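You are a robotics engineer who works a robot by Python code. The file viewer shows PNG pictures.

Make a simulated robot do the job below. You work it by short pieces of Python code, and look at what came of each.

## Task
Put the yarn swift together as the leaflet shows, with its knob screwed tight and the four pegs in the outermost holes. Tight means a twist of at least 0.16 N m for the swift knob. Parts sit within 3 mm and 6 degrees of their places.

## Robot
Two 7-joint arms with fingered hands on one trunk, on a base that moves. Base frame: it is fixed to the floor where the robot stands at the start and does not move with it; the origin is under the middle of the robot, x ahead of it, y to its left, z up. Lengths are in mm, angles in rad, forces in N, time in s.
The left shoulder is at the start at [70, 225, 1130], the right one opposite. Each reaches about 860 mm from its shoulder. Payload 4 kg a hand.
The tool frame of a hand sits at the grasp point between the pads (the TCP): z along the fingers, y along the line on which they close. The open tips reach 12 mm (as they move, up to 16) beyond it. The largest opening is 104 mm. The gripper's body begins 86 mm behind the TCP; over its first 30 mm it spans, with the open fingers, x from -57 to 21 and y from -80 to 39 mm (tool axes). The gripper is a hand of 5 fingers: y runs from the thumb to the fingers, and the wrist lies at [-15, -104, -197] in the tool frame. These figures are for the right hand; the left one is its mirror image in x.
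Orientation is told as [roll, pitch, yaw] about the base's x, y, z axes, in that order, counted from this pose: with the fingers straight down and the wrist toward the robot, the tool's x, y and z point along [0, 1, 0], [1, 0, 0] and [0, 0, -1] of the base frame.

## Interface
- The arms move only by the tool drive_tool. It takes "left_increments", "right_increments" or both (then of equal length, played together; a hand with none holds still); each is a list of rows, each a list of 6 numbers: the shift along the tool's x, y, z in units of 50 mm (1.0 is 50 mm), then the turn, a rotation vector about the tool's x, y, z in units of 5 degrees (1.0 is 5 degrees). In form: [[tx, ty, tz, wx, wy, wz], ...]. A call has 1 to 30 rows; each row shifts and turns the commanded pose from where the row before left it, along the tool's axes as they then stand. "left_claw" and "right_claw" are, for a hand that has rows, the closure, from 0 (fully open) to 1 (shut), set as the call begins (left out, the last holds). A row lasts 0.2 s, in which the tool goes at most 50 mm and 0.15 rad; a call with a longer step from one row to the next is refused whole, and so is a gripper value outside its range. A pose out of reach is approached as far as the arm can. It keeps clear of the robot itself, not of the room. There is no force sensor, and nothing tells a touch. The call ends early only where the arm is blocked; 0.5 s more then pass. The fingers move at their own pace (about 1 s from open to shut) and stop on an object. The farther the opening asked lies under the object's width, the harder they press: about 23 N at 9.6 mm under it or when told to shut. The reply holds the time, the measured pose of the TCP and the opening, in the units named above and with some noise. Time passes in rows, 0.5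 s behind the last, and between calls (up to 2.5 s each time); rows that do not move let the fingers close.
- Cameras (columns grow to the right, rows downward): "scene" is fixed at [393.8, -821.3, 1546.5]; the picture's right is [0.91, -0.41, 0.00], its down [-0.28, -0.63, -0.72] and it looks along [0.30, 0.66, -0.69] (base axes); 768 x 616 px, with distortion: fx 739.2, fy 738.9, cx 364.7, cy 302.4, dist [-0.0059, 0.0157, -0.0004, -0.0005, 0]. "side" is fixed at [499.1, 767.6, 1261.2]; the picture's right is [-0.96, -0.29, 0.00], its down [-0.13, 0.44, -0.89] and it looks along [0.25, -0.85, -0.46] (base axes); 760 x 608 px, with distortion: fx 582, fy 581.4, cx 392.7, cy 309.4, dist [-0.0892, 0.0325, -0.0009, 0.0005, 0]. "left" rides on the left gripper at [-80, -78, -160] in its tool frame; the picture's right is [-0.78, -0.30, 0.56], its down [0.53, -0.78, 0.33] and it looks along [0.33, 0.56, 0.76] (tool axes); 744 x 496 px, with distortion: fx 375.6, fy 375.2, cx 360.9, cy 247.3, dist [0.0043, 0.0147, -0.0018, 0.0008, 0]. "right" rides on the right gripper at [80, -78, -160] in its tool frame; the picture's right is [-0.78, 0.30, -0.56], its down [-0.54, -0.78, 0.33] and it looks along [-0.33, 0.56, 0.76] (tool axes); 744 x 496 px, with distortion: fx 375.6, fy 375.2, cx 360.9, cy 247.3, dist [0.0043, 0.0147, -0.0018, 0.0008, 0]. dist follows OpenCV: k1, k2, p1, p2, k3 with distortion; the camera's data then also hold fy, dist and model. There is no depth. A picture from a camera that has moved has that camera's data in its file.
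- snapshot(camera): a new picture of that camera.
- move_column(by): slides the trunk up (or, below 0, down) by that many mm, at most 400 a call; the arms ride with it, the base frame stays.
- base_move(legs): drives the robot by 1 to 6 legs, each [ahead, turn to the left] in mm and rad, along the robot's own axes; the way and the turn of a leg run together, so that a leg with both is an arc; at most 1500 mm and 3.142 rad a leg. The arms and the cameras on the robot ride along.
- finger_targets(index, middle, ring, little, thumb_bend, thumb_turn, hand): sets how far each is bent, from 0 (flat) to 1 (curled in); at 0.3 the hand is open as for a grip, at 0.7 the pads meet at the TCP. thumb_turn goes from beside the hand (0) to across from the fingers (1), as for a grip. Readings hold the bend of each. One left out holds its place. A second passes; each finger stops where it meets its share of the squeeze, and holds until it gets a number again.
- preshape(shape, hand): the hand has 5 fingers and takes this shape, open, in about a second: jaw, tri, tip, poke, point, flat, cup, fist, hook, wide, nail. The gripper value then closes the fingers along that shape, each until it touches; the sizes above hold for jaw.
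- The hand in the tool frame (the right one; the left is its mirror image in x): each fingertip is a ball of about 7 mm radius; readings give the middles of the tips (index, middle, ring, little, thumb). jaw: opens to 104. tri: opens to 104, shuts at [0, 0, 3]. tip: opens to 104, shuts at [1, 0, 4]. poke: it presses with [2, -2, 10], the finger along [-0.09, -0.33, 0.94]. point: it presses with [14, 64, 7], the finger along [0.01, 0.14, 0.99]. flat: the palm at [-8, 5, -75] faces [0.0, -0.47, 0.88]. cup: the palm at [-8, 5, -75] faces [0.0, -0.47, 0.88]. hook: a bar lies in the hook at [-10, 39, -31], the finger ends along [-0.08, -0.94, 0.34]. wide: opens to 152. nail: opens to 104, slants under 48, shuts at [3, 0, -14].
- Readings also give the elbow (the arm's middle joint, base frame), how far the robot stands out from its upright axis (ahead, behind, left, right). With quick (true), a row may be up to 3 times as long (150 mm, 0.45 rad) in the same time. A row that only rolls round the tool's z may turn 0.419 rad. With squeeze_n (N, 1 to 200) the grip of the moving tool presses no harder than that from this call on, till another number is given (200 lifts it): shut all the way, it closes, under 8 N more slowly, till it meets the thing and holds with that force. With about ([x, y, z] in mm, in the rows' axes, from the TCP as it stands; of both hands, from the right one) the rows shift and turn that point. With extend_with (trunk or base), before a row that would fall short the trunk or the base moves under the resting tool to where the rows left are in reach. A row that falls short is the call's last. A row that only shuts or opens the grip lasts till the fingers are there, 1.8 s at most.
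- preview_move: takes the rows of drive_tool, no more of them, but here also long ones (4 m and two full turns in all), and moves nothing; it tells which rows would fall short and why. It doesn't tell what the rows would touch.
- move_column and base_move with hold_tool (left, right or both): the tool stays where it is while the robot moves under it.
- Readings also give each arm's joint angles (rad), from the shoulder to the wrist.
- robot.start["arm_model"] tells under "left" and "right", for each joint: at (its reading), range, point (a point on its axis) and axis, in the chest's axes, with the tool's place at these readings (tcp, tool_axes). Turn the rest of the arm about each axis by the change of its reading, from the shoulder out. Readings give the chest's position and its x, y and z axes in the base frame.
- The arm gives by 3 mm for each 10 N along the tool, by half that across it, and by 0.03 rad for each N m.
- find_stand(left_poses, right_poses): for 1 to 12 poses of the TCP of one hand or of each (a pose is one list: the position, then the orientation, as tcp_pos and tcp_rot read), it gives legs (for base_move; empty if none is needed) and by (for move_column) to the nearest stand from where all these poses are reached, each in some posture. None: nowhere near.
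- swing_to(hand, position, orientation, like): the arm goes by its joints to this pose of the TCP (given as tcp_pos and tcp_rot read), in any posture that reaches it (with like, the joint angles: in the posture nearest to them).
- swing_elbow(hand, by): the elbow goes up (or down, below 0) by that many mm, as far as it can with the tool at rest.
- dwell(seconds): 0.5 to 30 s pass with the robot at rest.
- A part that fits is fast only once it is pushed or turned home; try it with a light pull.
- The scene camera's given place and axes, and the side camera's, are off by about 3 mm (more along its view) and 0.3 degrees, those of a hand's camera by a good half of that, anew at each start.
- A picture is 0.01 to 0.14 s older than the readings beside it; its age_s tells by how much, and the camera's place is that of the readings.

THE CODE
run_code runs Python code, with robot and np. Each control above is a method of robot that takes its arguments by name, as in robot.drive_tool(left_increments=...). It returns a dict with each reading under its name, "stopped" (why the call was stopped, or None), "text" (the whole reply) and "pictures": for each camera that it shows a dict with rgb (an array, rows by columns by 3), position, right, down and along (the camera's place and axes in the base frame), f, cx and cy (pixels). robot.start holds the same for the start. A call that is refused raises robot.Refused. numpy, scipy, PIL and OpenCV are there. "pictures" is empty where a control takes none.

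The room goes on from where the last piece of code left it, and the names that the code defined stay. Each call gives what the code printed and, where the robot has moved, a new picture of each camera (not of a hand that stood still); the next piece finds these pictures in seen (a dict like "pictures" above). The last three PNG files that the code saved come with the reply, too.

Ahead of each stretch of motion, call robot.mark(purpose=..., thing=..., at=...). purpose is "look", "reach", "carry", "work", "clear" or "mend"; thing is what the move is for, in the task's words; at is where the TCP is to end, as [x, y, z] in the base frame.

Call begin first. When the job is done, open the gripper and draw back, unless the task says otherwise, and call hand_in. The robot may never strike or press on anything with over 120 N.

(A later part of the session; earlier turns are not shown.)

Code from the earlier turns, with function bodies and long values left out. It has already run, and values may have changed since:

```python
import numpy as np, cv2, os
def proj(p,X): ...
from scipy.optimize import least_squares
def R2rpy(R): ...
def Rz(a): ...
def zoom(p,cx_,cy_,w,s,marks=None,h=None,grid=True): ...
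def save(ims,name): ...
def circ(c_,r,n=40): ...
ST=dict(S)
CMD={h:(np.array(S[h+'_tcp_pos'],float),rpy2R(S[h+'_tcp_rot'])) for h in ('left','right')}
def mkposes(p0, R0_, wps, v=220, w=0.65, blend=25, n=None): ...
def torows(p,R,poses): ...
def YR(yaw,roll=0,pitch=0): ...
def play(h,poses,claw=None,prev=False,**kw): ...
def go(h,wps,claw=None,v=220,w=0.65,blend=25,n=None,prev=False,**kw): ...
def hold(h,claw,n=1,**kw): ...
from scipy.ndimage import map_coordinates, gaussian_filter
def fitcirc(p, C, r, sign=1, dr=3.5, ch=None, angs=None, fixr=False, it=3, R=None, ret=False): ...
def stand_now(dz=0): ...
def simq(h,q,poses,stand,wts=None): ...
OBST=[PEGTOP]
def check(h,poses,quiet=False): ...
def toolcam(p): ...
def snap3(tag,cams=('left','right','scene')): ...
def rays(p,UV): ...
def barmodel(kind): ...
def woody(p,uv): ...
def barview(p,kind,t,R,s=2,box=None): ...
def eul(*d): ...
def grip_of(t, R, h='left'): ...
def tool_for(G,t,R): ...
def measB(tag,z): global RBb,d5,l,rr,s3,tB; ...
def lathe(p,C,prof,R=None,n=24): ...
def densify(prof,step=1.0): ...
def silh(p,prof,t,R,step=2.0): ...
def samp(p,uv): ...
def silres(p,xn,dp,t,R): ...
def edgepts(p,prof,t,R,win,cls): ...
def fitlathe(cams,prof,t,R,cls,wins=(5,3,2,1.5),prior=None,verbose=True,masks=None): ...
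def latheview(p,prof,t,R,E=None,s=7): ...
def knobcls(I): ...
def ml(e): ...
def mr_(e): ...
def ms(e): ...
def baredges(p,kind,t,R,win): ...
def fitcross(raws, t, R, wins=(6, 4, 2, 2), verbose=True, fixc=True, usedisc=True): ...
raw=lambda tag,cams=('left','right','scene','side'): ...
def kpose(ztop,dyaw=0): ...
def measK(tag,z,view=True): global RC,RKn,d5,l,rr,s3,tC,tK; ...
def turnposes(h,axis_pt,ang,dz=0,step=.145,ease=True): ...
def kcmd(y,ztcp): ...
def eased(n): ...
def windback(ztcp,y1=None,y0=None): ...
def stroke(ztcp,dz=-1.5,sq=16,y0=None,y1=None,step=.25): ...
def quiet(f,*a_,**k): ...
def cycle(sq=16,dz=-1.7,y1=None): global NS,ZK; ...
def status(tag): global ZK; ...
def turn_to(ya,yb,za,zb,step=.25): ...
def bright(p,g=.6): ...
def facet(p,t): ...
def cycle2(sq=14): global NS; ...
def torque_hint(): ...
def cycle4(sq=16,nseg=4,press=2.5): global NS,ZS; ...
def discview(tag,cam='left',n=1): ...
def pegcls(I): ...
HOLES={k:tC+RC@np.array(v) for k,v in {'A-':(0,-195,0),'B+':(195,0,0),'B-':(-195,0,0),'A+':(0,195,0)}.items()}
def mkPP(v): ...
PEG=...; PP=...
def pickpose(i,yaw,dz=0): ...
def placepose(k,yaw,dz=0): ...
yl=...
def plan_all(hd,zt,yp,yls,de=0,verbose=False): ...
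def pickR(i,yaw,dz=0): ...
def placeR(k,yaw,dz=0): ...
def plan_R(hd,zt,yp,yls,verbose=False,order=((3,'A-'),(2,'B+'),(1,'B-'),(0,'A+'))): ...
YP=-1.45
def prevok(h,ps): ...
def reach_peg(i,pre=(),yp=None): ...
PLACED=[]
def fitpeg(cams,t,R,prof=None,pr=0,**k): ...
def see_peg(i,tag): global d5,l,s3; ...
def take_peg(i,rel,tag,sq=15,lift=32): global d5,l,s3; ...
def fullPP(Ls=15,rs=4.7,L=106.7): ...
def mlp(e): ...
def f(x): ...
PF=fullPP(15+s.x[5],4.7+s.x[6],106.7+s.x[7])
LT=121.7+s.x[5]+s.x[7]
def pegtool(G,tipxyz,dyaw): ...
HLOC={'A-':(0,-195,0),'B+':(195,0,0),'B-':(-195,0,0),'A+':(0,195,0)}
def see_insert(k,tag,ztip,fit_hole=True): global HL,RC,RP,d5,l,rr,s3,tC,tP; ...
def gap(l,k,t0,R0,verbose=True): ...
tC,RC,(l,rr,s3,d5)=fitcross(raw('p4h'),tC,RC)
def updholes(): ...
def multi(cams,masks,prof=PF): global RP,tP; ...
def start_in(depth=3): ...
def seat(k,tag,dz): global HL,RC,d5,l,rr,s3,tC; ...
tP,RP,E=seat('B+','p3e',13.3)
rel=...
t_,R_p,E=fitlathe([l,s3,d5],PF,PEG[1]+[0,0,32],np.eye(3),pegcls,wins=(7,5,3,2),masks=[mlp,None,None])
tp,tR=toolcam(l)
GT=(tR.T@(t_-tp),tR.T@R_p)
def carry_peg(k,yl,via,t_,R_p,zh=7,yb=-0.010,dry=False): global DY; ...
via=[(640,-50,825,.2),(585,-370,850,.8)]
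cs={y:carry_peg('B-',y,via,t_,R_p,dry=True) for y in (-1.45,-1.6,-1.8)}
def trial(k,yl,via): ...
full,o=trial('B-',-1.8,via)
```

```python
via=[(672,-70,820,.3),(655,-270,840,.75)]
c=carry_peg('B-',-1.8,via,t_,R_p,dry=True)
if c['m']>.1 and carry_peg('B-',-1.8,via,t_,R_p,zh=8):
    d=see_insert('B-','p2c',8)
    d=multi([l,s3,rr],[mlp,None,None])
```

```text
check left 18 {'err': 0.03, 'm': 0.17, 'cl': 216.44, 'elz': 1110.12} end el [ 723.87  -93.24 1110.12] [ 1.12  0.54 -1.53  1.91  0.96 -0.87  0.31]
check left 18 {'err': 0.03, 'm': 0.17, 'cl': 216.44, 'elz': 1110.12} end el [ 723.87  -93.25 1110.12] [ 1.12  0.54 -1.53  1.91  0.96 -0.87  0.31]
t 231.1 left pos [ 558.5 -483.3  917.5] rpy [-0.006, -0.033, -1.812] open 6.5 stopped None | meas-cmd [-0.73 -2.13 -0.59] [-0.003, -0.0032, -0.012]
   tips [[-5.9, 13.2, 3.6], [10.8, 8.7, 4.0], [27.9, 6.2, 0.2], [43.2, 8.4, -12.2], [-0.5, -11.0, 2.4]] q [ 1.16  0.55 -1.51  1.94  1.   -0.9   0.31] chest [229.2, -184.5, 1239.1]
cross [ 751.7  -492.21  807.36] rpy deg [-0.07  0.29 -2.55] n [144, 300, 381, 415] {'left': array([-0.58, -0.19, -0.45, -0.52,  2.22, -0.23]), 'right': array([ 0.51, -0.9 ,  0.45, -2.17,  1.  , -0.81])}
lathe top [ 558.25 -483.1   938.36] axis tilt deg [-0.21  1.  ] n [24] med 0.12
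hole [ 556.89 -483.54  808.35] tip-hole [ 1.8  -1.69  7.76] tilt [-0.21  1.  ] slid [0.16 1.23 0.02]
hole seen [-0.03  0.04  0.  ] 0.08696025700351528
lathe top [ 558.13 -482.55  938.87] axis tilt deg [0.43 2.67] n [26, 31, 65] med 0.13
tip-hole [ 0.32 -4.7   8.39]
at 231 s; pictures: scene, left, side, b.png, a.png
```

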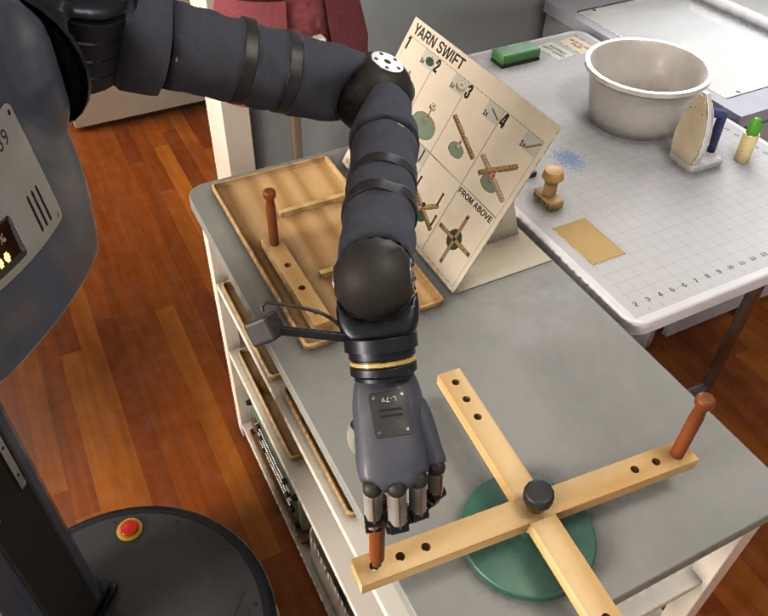

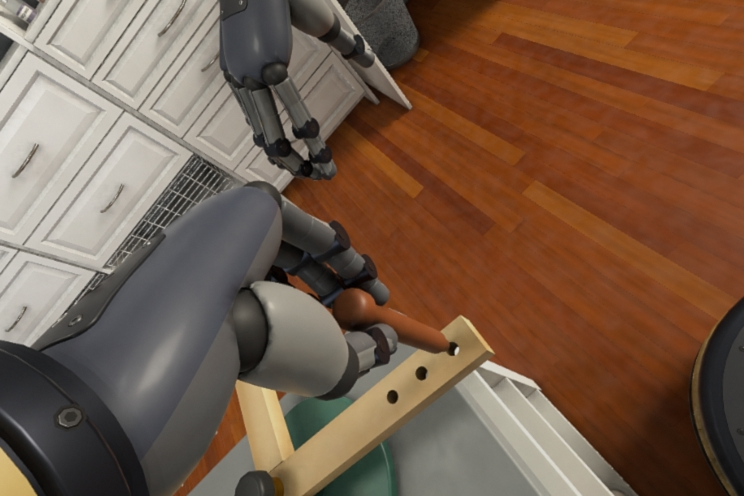

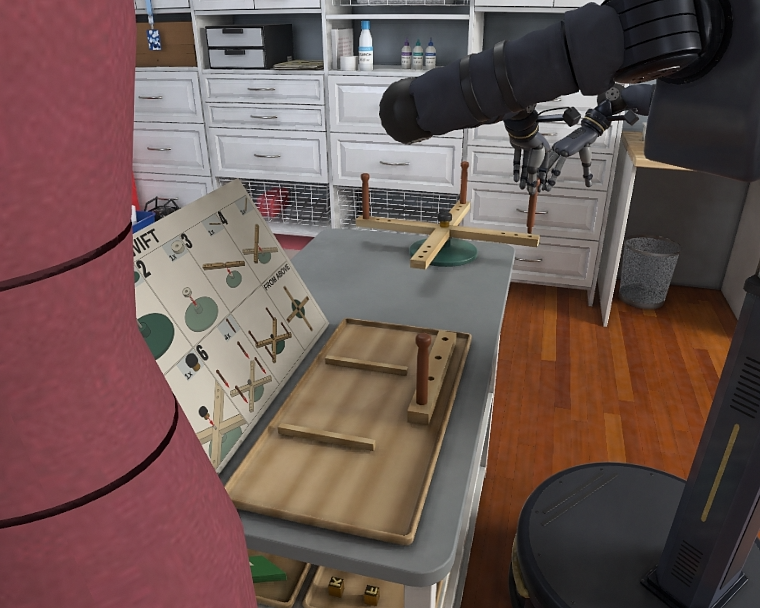

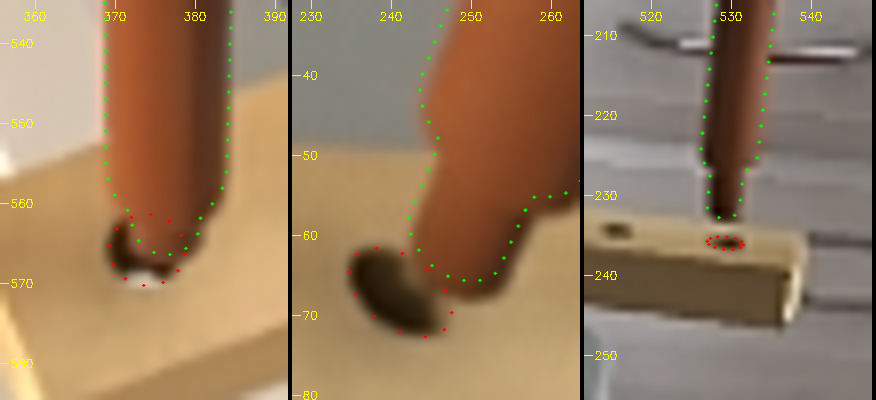

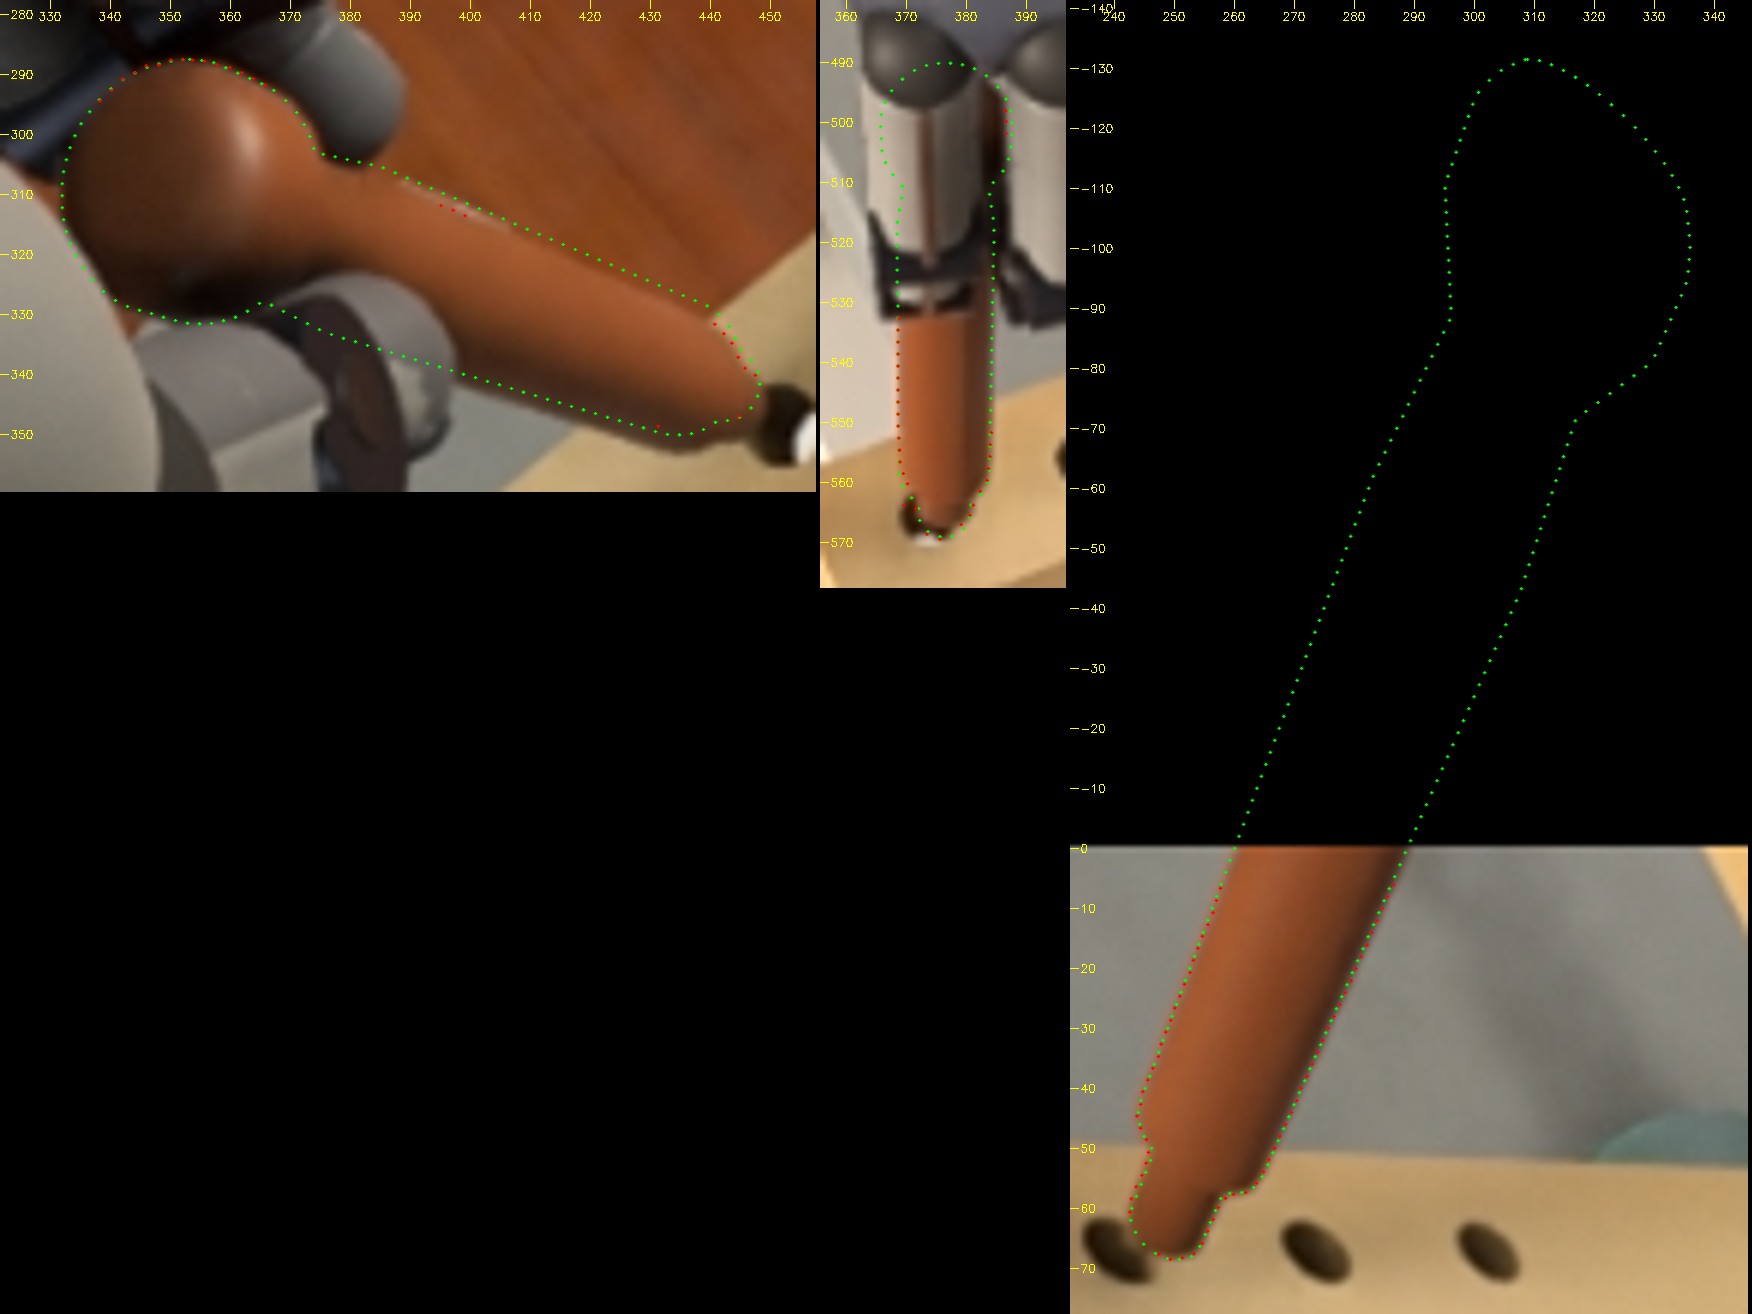

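```python
def edge2(p,prof,t,R,win,thr=6):
    C,N=silh(p,prof,t,R); H,Wd=p['rgb'].shape[:2]; ok=(C[:,0]>win+3)&(C[:,0]<Wd-win-4)&(C[:,1]>win+3)&(C[:,1]<H-win-4); C,N=C[ok],N[ok]
    s=np.arange(-win,win+.01,.1); I=samp(p,C[:,None]+s[None,:,None]*N[:,None]); G=np.linalg.norm(gaussian_filter(np.gradient(I,axis=1),(0,4,0)),axis=2)*10
    j=G.argmax(1); i=np.arange(len(j)); k=(j>1)&(j<len(s)-2)&(G[i,j]>thr)
    return (C+s[j,None]*N)[k]
def tie(p,H,holes):
    # shift the camera so that the holes nearby show where the model has them
    offs=[]
    for Hh in holes:
        o=fitcirc(p,Hh,4.95,dr=2.5,fixr=True)
        if o is not None: offs.append(o[0]-Hh)
    print(p['cam'],np.round(offs,2)[:,:2].tolist()); q=dict(p); q['position']=np.array(p['position'])-np.median(offs,0); return q
def fit2(cams,masks,prof,t,R,wins=(3,2,1.5,1.5),wt=None):
    dp=densify(prof,.5); wt=wt or [1]*len(cams)
    for win in wins:
        E=[edge2(p,prof,t,R,win) for p in cams]; E=[e[m(e)] if m else e for e,m in zip(E,masks)]; XN=[rays(p,e) for p,e in zip(cams,E)]
        def f(x):
            Rn=cv2.Rodrigues(np.r_[x[3:5]*1e-2,0])[0]@R
            return np.concatenate([w*silres(p,xn,dp,t+x[:3],Rn) for p,xn,w in zip(cams,XN,wt)]+[x*.01])
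        s=least_squares(f,np.zeros(5),loss='cauchy',f_scale=.4); t=t+s.x[:3]; R=cv2.Rodrigues(np.r_[s.x[3:5]*1e-2,0])[0]@R
    print('top',t,'tilt',np.degrees(R[:2,2]),'tip-hole',t+R@[0,0,-LT]-HL,[len(e) for e in E],np.median(np.abs(s.fun)).round(2)); return t,R,E
hs=[tC+RC@np.array([x,0,0]) for x in (-195,-170,-145)]
lq,rq,sq_=[tie(p,HL,hs) for p in (l,rr,s3)]
tp,tR=toolcam(l)
t1=np.array([558.25,-483.1,937.5]); R1=cv2.Rodrigues(np.radians([-1.2,-.2,0]))[0]@Rz(np.arctan2(RP[1,0],RP[0,0]))
t2,R2,E=fit2([lq,rq,sq_],[mlp,None,lambda e:e[:,1]>534],PF,t1,R1,wt=[1,.6,.6])
uv=proj(rq,HL)
save([latheview(lq,PF,t2,R2,E[0],s=6),zoom(rq,uv[0]+25,uv[1]-25,80,6,[(silh(rq,PF,t2,R2)[0],(0,255,0)),(E[1],(255,0,0)),proj(rq,circ(HL,4.95,12))]),latheview(sq_,PF,t2,R2,E[2],s=5)],'a.png')
```

```text
left [[-0.02, 0.04], [0.78, 1.19], [-1.44, 0.73]]
right [[-0.05, 0.03], [-0.05, -1.38], [-2.62, 0.54]]
scene [[-0.13, 0.42], [-1.93, 1.25], [-2.12, -1.1]]
top [ 558.22 -483.97  937.86] tilt [-0.07  1.31] tip-hole [ 1.48 -3.22  7.27] [75, 66, 5] 0.12
at 231 s; pictures: a.png
```

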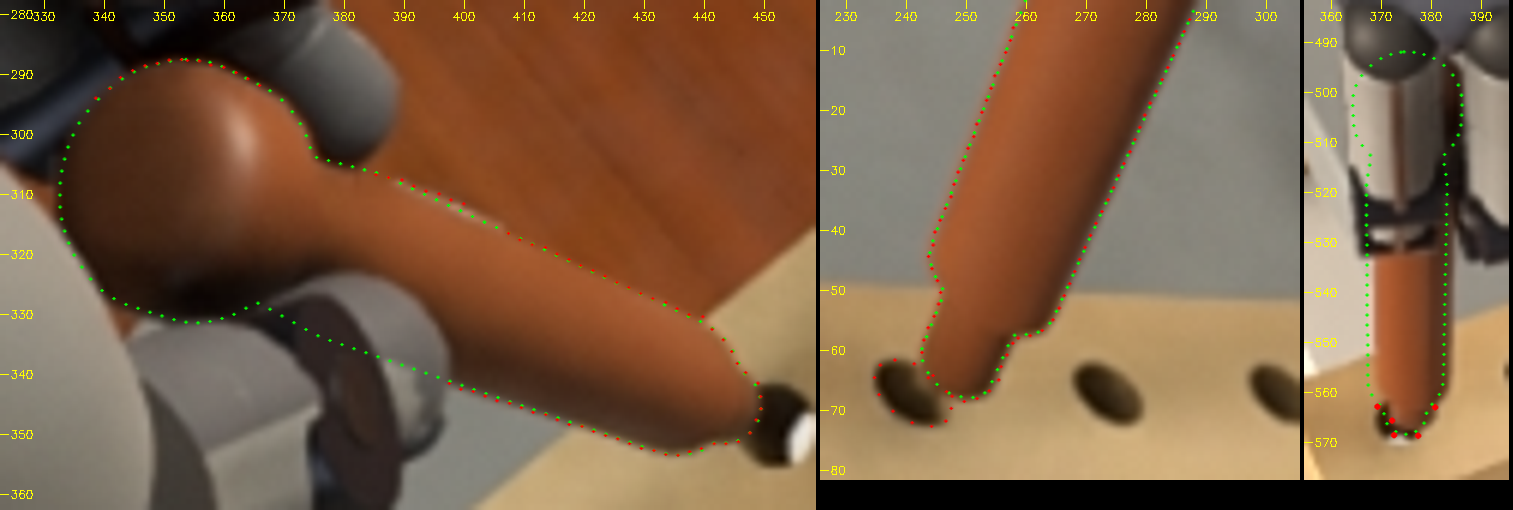

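```python
lq,rq,sq_=[tie(p,HL,[HL]) for p in (l,rr,s3)]
t2,R2,E=fit2([lq,rq,sq_],[mlp,None,lambda e:(e[:,1]>534)&(e[:,1]<561)],PF,t2,R2,wt=[1,.6,.6])
t3,R3,E3=fit2([lq,rq],[mlp,None],PF,t2,R2,wt=[1,.6])
uv=proj(rq,HL)
save([latheview(lq,PF,t2,R2,E[0],s=6),zoom(rq,uv[0]+25,uv[1]-25,80,6,[(silh(rq,PF,t2,R2)[0],(0,255,0)),(E[1],(255,0,0)),proj(rq,circ(HL,4.95,12))]),latheview(sq_,PF,t2,R2,E[2],s=5)],'a.png')
```

```text
left [[-0.02, 0.04]]
right [[-0.05, 0.03]]
scene [[-0.13, 0.42]]
top [ 558.43 -483.73  937.33] tilt [-0.08  1.25] tip-hole [ 1.71 -2.86  6.74] [76, 67, 26] 0.11
top [ 558.47 -483.75  937.31] tilt [-0.07  1.28] tip-hole [ 1.72 -2.93  6.72] [75, 66] 0.11
at 231 s; pictures: a.png
```

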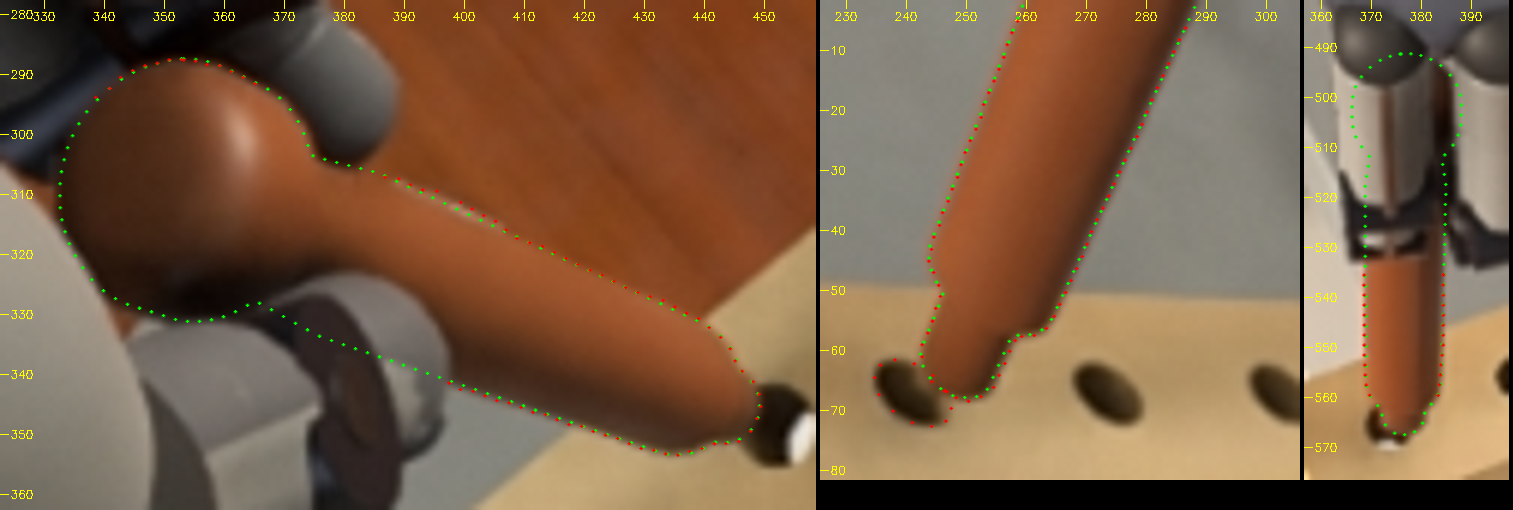

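```python
tP,RP=t2,R2; GT=(tR.T@(tP-tp),tR.T@RP)
start_in()
def look2(k,tag,prof,cams=('l','rr','s3'),masks=None):
    global tC,RC,l,rr,s3,d5,HL,tP,RP
    snap3(tag,('left','right','scene','side')); tC,RC,(l,rr,s3,d5)=fitcross(raw(tag),tC,RC); HL=tC+RC@np.array(HLOC[k])
    tp,tR=toolcam(l); cs=[globals()[c] for c in cams]
    tP,RP,E=fit2(cs,masks or [mlp]+[None]*(len(cs)-1),prof,tp+tR@GT[0],tR@GT[1],wins=(4,3,2,1.5),wt=[1]+[.6]*(len(cs)-1))
    ims=[latheview(l,PF,tP,RP,E[0],s=6)]
    for p,e in list(zip(cs,E))[1:]:
        uv=proj(p,HL+[0,0,15]); ims.append(zoom(p,*uv,60,6,[(silh(p,PF,tP,RP)[0],(0,255,0)),(e,(255,0,0)),proj(p,circ(HL,4.95,12))],h=80))
    save(ims,'a.png'); return tP+RP@[0,0,-LT]-HL
d=look2('B-','p2d',PP,cams=('l','rr'))
```

```text
yaw [-0.01 -0.03 -1.8 ] [-0.02 -0.01 -1.8 ]
t 232.6 left pos [ 557.7 -480.7  908.7] rpy [-0.016, -0.016, -1.811] open 6.6 stopped None | meas-cmd [ 0.03 -0.13  0.26] [-0.006, 0.0013, -0.0114]
   tips [[-5.8, 11.7, 4.1], [10.8, 8.7, 4.0], [28.3, 4.8, 0.3], [43.0, 7.3, -12.4], [-1.6, -11.9, 3.0]] q [ 1.15  0.53 -1.52  1.93  1.   -0.9   0.31] chest [229.4, -184.4, 1239.1]
cross [ 751.67 -492.03  807.37] rpy deg [-0.17 -0.39 -2.39] n [128, 296, 382, 413] {'left': array([-0.83, -0.43, -0.61, -1.08,  2.59,  0.05]), 'right': array([ 0.38, -1.38,  0.62, -1.56,  1.62, -0.65])}
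top [ 557.78 -482.52  928.56] tilt [ 1.23 -0.6 ] tip-hole [-1.69  2.66  0.28] [71, 60] 0.09
at 233 s; pictures: scene, left, side, a.png
```

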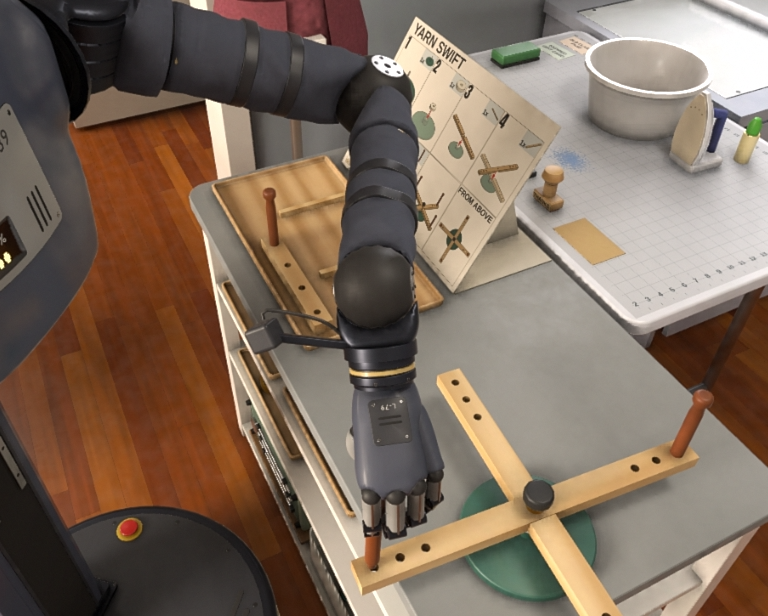

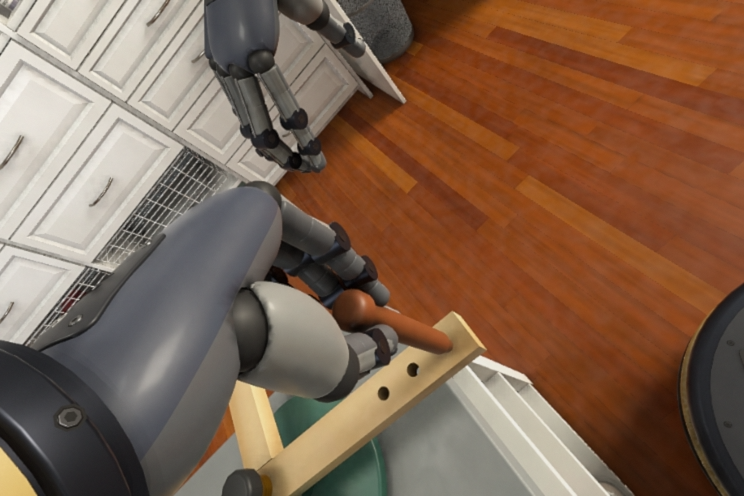

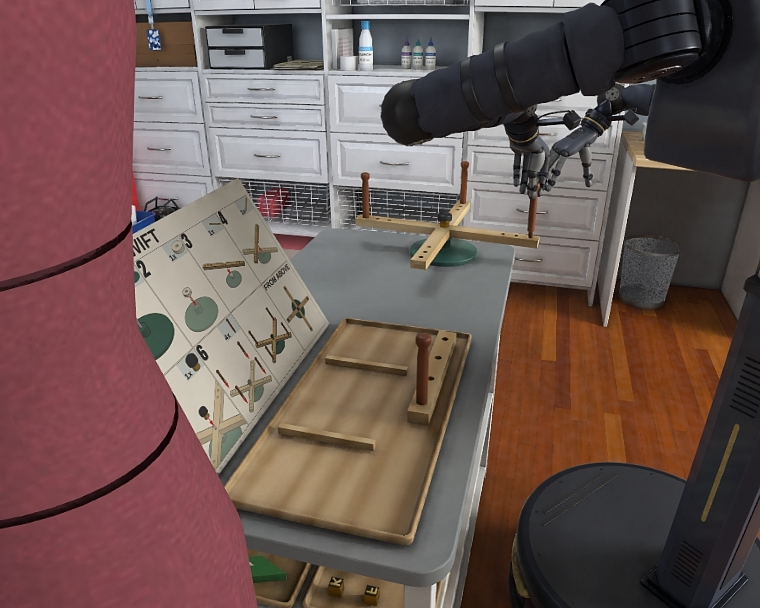

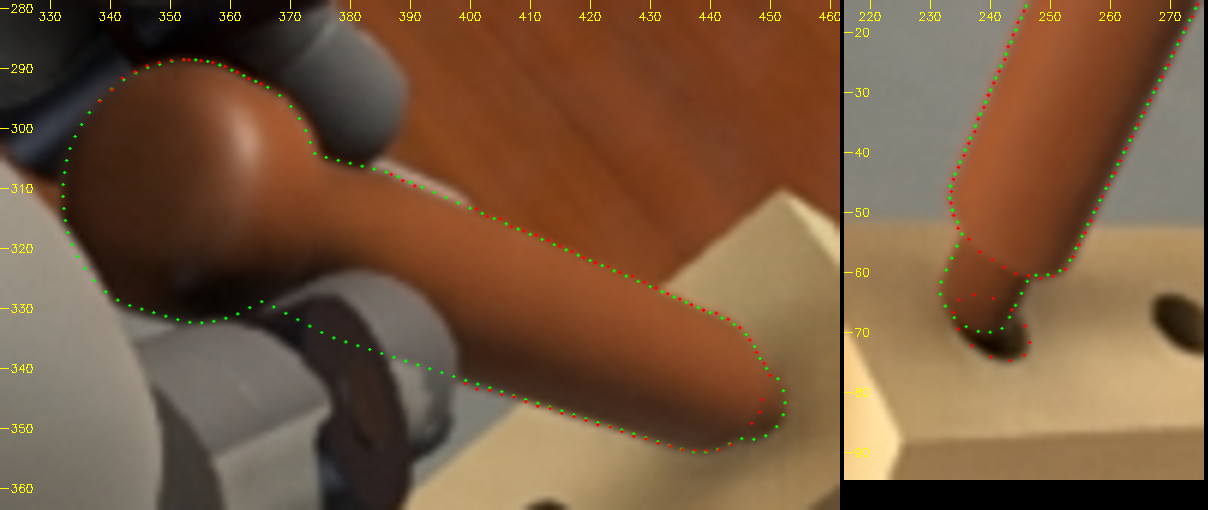

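```python
p0,R_=CMD['left']
robot.mark(purpose='mend',thing='peg',at=(p0+[1.2,-2.2,4]).round().tolist())
play('left',[(p0+[0,0,2.5],R_),(p0+[.6,-1.1,4],R_),(p0+[1.2,-2.2,4],R_)])
d=look2('B-','p2e',PF,cams=('l','rr'))
```

```text
t 233.8 left pos [ 558.6 -483.   912.7] rpy [-0.016, -0.016, -1.811] open 5.7 stopped None | meas-cmd [-0.27 -0.23  0.26] [-0.006, 0.0013, -0.0114]
   tips [[-5.8, 11.7, 4.1], [10.8, 8.7, 4.0], [28.3, 4.8, 0.3], [43.0, 7.3, -12.4], [-1.6, -11.9, 3.0]] q [ 1.16  0.53 -1.51  1.92  1.01 -0.9   0.3 ] chest [229.3, -184.5, 1239.1]
cross [ 751.77 -492.27  807.4 ] rpy deg [-0.    0.33 -2.49] n [136, 300, 381, 409] {'left': array([-1.06, -0.07, -0.86, -1.4 ,  3.24, -1.8 ]), 'right': array([ 0.35, -1.1 ,  0.51, -1.88,  1.13, -0.78])}
top [ 558.85 -483.96  932.13] tilt [0.5  0.26] tip-hole [ 0.82 -0.72  1.33] [73, 67] 0.13
at 234 s; pictures: scene, left, side, a.png
```

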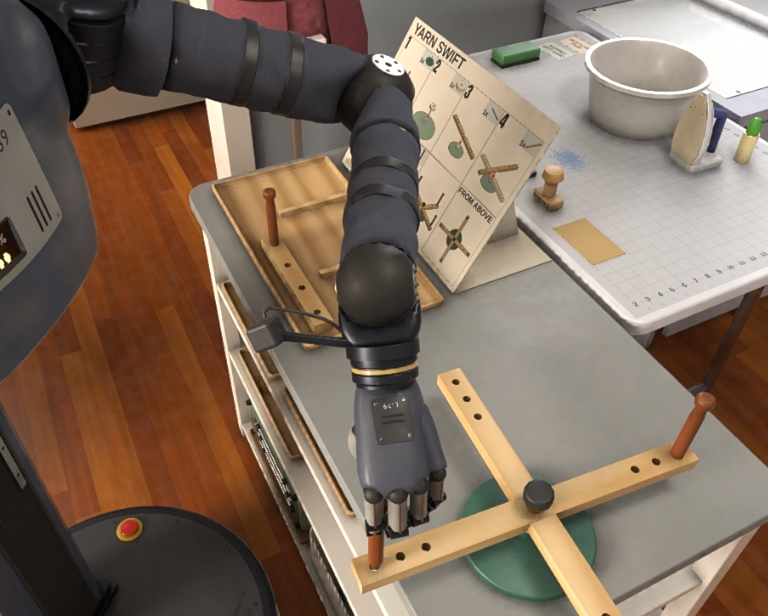

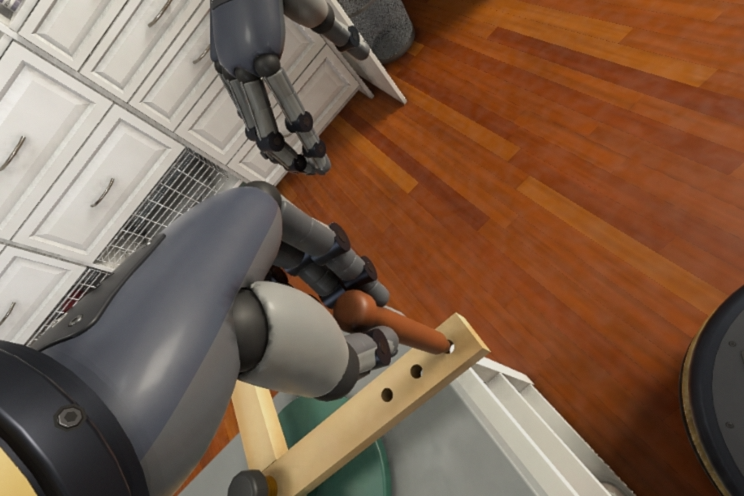

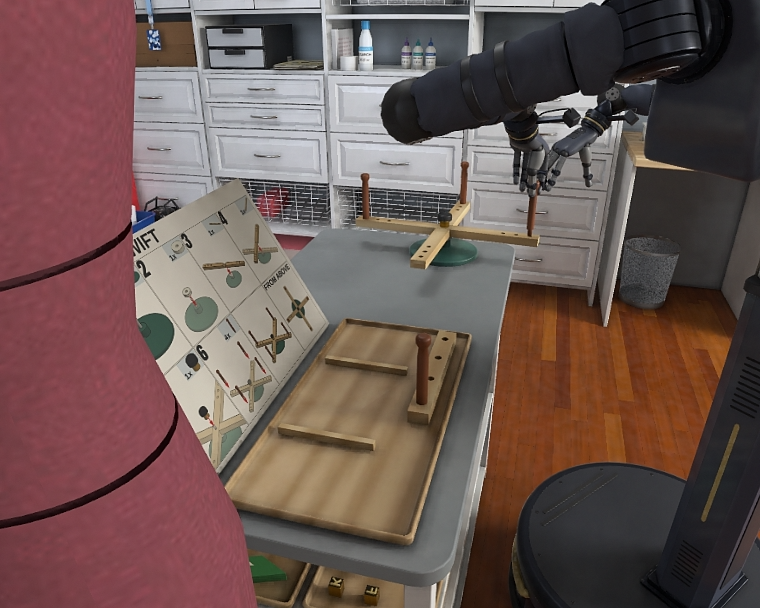

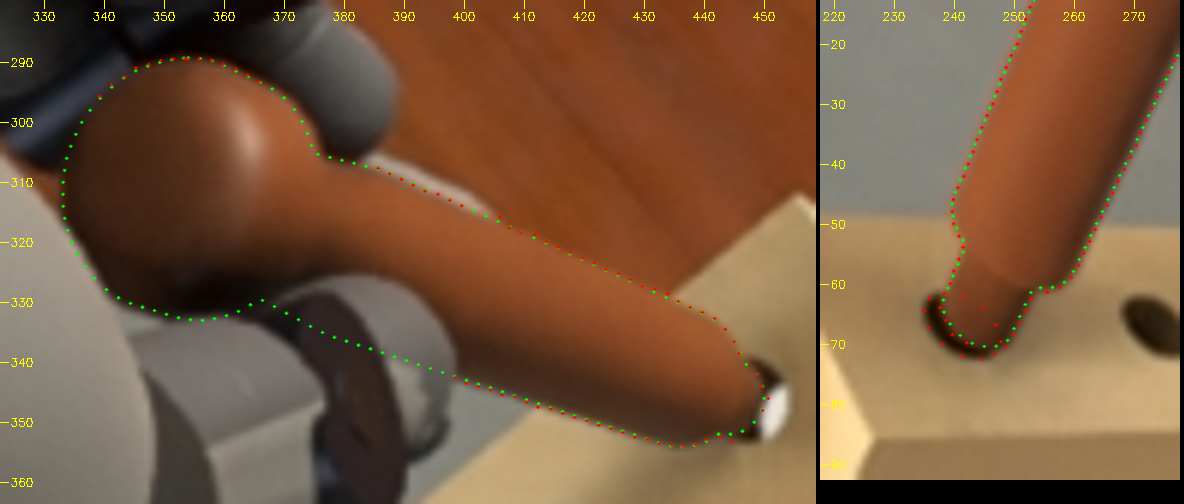

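```python
p0,R_=CMD['left']; tp,tR=toolcam(l); GT=(tR.T@(tP-tp),tR.T@RP)
robot.mark(purpose='carry',thing='peg',at=(p0+[0,0,-18]).round().tolist())
play('left',[(p0+[-.3,.3,-1],R_),(p0+[-.4,.35,-3],R_),(p0+[-.4,.35,-5.5],R_)])
d=look2('B-','p2f',PP,cams=('l','rr'))
```

```text
t 234.9 left pos [ 557.5 -482.1  906.1] rpy [-0.016, -0.016, -1.811] open 6.3 stopped None | meas-cmd [-0.97  0.32 -0.84] [-0.006, 0.0013, -0.0114]
   tips [[-5.8, 11.7, 4.1], [10.7, 8.2, 5.0], [28.3, 4.8, 0.3], [43.0, 7.3, -12.4], [-0.3, -11.4, 2.8]] q [ 1.15  0.53 -1.52  1.92  1.   -0.9   0.3 ] chest [229.4, -184.5, 1239.1]
cross [ 751.72 -492.24  807.33] rpy deg [-0.13  0.19 -2.66] n [135, 296, 377, 404] {'left': array([-0.77, -1.33, -0.29, -2.46,  2.65, -1.54]), 'right': array([ 0.52, -1.08,  0.5 , -1.36,  1.81, -1.36])}
top [ 558.34 -483.75  926.26] tilt [ 0.91 -0.52] tip-hole [-0.52  0.55 -3.97] [68, 62] 0.09
at 235 s; pictures: scene, left, side, a.png
```

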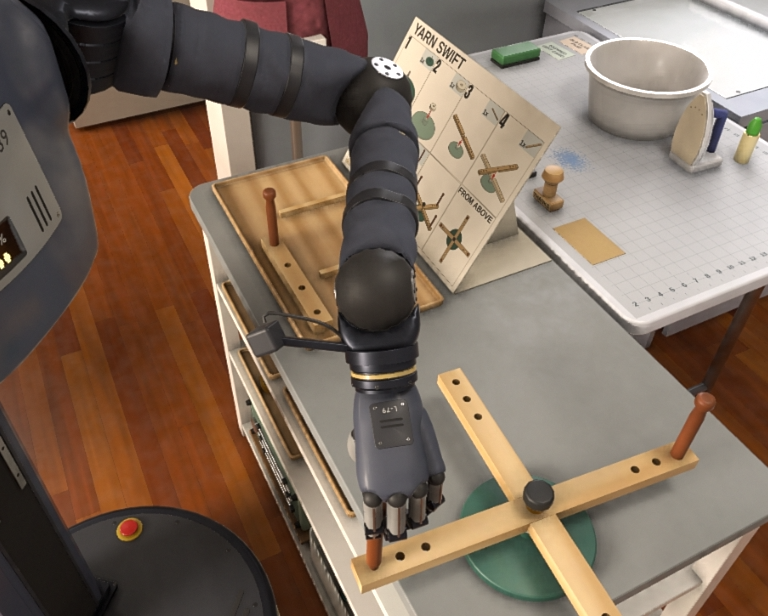

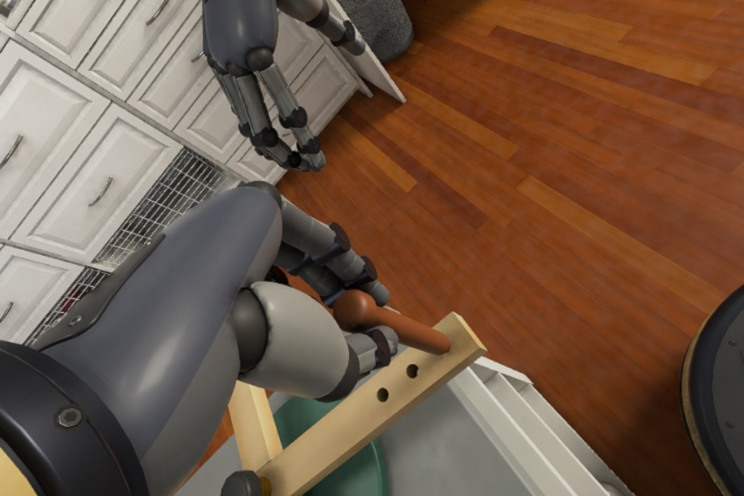

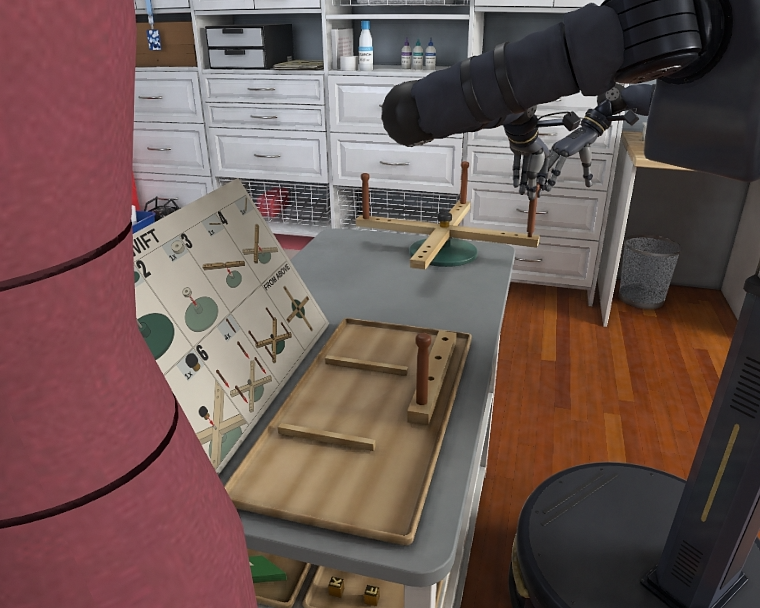

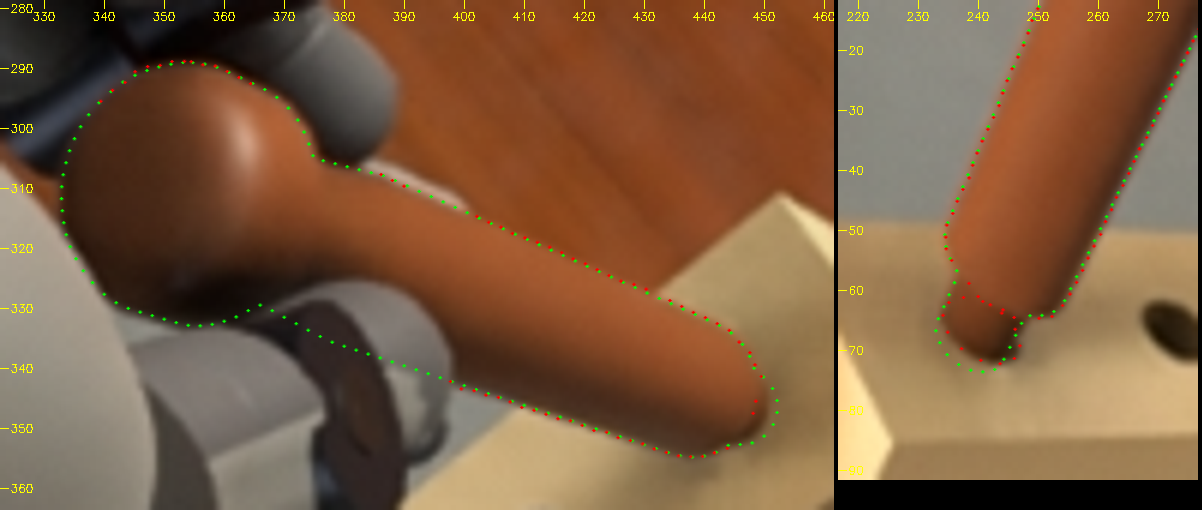

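```python
p0,R_=CMD['left']
robot.mark(purpose='work',thing='peg',at=(p0+[0,0,-13.5]).round().tolist())
go('left',[(p0+[0,0,-13.5],R_)],v=25)
d=look2('B-','p2g',PP,cams=('l','rr'))
```

```text
t 236.4 left pos [ 558.1 -482.3  892.3] rpy [-0.016, -0.016, -1.811] open 6.2 stopped None | meas-cmd [-0.37  0.12 -1.14] [-0.006, 0.0013, -0.0114]
   tips [[-5.8, 11.7, 4.1], [11.5, 7.9, 3.8], [27.1, 3.6, -0.6], [43.3, 5.5, -12.1], [-1.0, -11.8, 2.9]] q [ 1.12  0.53 -1.53  1.9   0.98 -0.88  0.29] chest [229.2, -184.5, 1239.1]
cross [ 751.7  -492.12  807.34] rpy deg [-0.35 -0.3  -2.73] n [116, 290, 362, 404] {'left': array([ 0.53, -0.51, -0.82, -1.75,  2.62, -1.03]), 'right': array([ 0.57, -1.34,  0.62, -2.2 ,  1.44, -0.24])}
top [ 558.27 -483.92  912.98] tilt [ 0.62 -0.63] tip-hole [  0.03   0.27 -15.6 ] [74, 76] 0.09
at 236 s; pictures: scene, left, side, a.png
```

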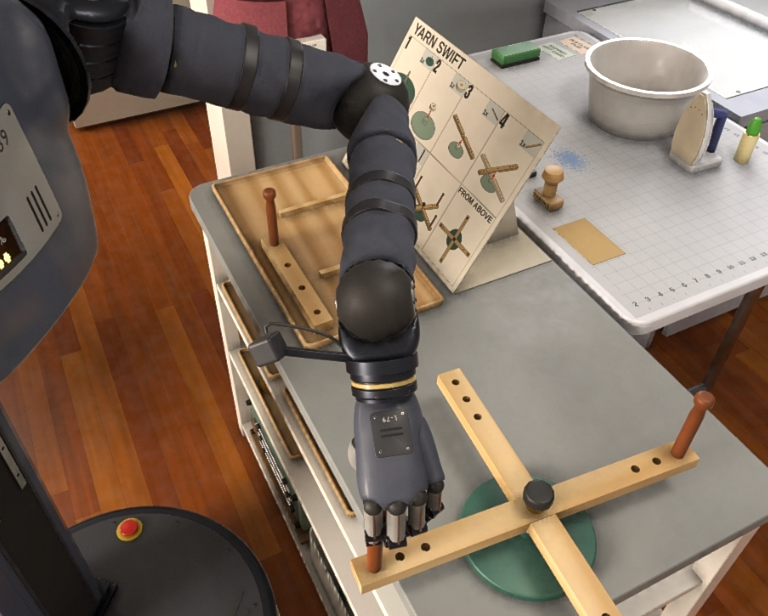

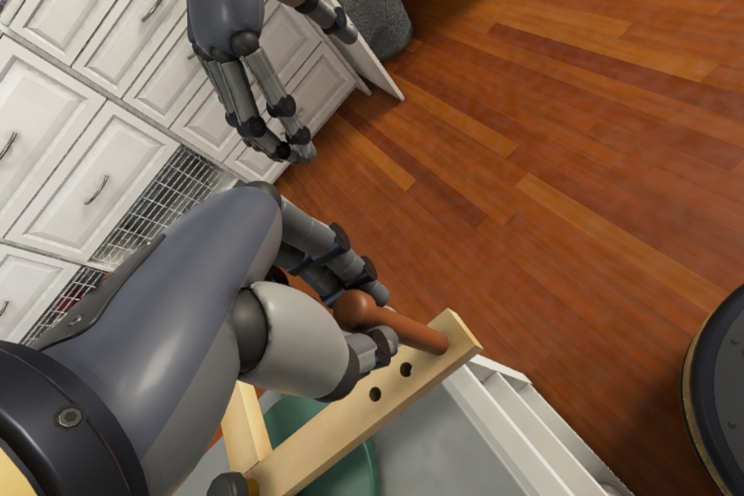

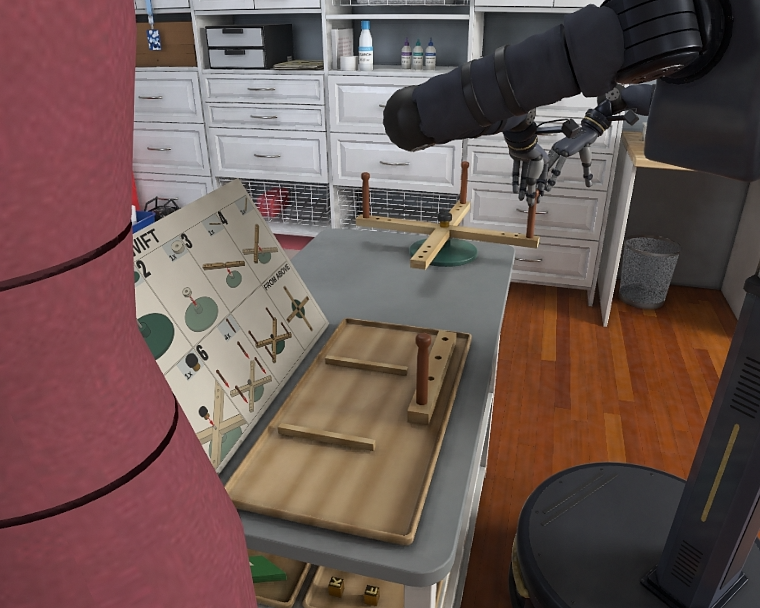

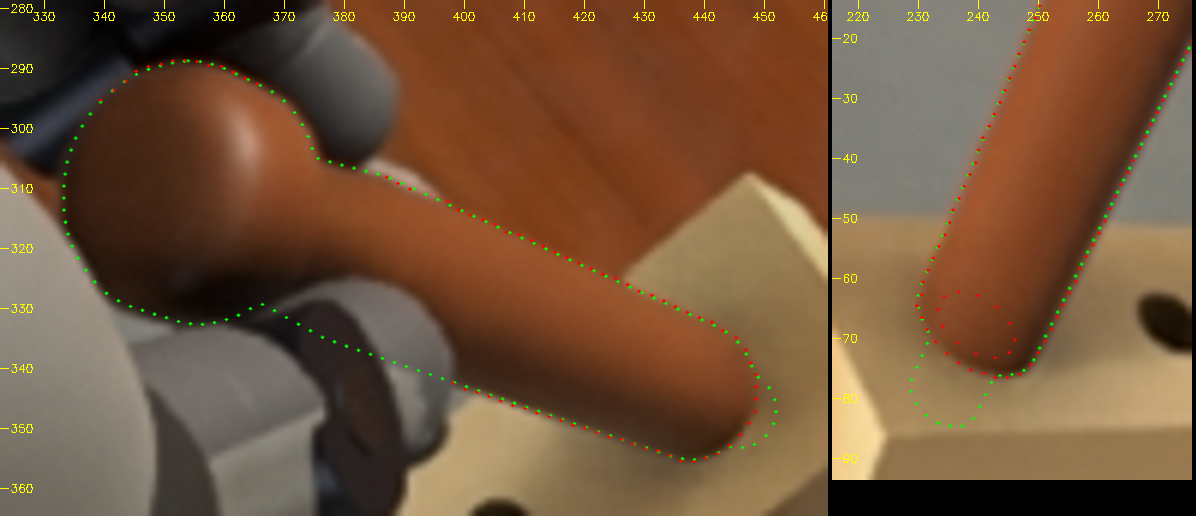

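```python
p0,R_=CMD['left']
robot.mark(purpose='clear',thing='peg',at=(p0+[0,0,68]).round().tolist())
hold('left',0.69,n=2)
updholes(); PLACED[:]=[HOLES[k]+[0,0,107] for k in ('A-','B+','B-')]
def reach_peg(i,pre=(),yp=None,xw=715):
    yp=YP if yp is None else yp; OBST[:]=[np.array([PEG[j] for j in range(i+1)]+PLACED)]
    ph,R=pickpose(i,yp,45); ph=ph+[-3,0,2]
    ps=mkposes(*CMD['left'],list(pre)+[(np.array([xw,ph[1]-90,925]),YR(yp-.05)),(ph,R)],v=250,blend=40)
    full=ps+mkposes(ph,R,[pickpose(i,yp)]); c=check('left',full)
    if c['err']<1 and c['cl']>100 and c['m']>.05 and prevok('left',full[:30]):
        robot.mark(purpose='reach',thing='peg',at=pickpose(i,yp)[0].round().tolist())
        play('left',ps,claw=0.69); return True
    return False
if reach_peg(0,pre=[(p0+[0,0,68],R_),(np.array([660,-280,950.]),YR(-1.7))],xw=670):
    rel=see_peg(0,'p1a')
```

```text
t 238.0 left pos [ 558.2 -482.1  892.4] rpy [-0.016, -0.016, -1.811] open 30.3 stopped None | meas-cmd [-0.27  0.32 -1.04] [-0.006, 0.0013, -0.0114]
   tips [[-6.0, 22.8, 4.0], [10.9, 23.0, 4.2], [27.9, 23.5, -1.0], [42.5, 26.1, -11.9], [-0.8, -23.8, 2.6]] q [ 1.12  0.53 -1.53  1.9   0.98 -0.88  0.29] chest [229.3, -184.5, 1239.1]
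check left 20 {'err': 0.03, 'm': 0.15, 'cl': 205.16, 'elz': 1117.77} end el [ 424.86  280.04 1254.33] [ 1.44  2.28 -2.2   1.9   2.29 -0.77 -1.76]
t 241.9 left pos [649.4 118.8 895.6] rpy [-0.007, -0.004, -1.46] open 30.3 stopped None | meas-cmd [ 4.29  0.06 -2.39] [-0.0048, 0.0065, -0.01]
   tips [[-6.0, 22.8, 4.0], [10.9, 23.0, 4.2], [28.6, 23.8, 0.0], [42.5, 26.1, -11.9], [-0.8, -23.8, 2.6]] q [ 1.35  2.33 -2.04  1.97  2.31 -0.85 -1.71] chest [228.6, -184.8, 1241.1]
lathe top [651.54 118.78 872.71] axis tilt deg [ 0.34 -0.29] n [68] med 0.08
peg in tool [ 2.97  0.63 22.64] tool-cmd [ 2.74 -0.11 -2.83]
at 242 s; pictures: scene, left, side, a.png
```

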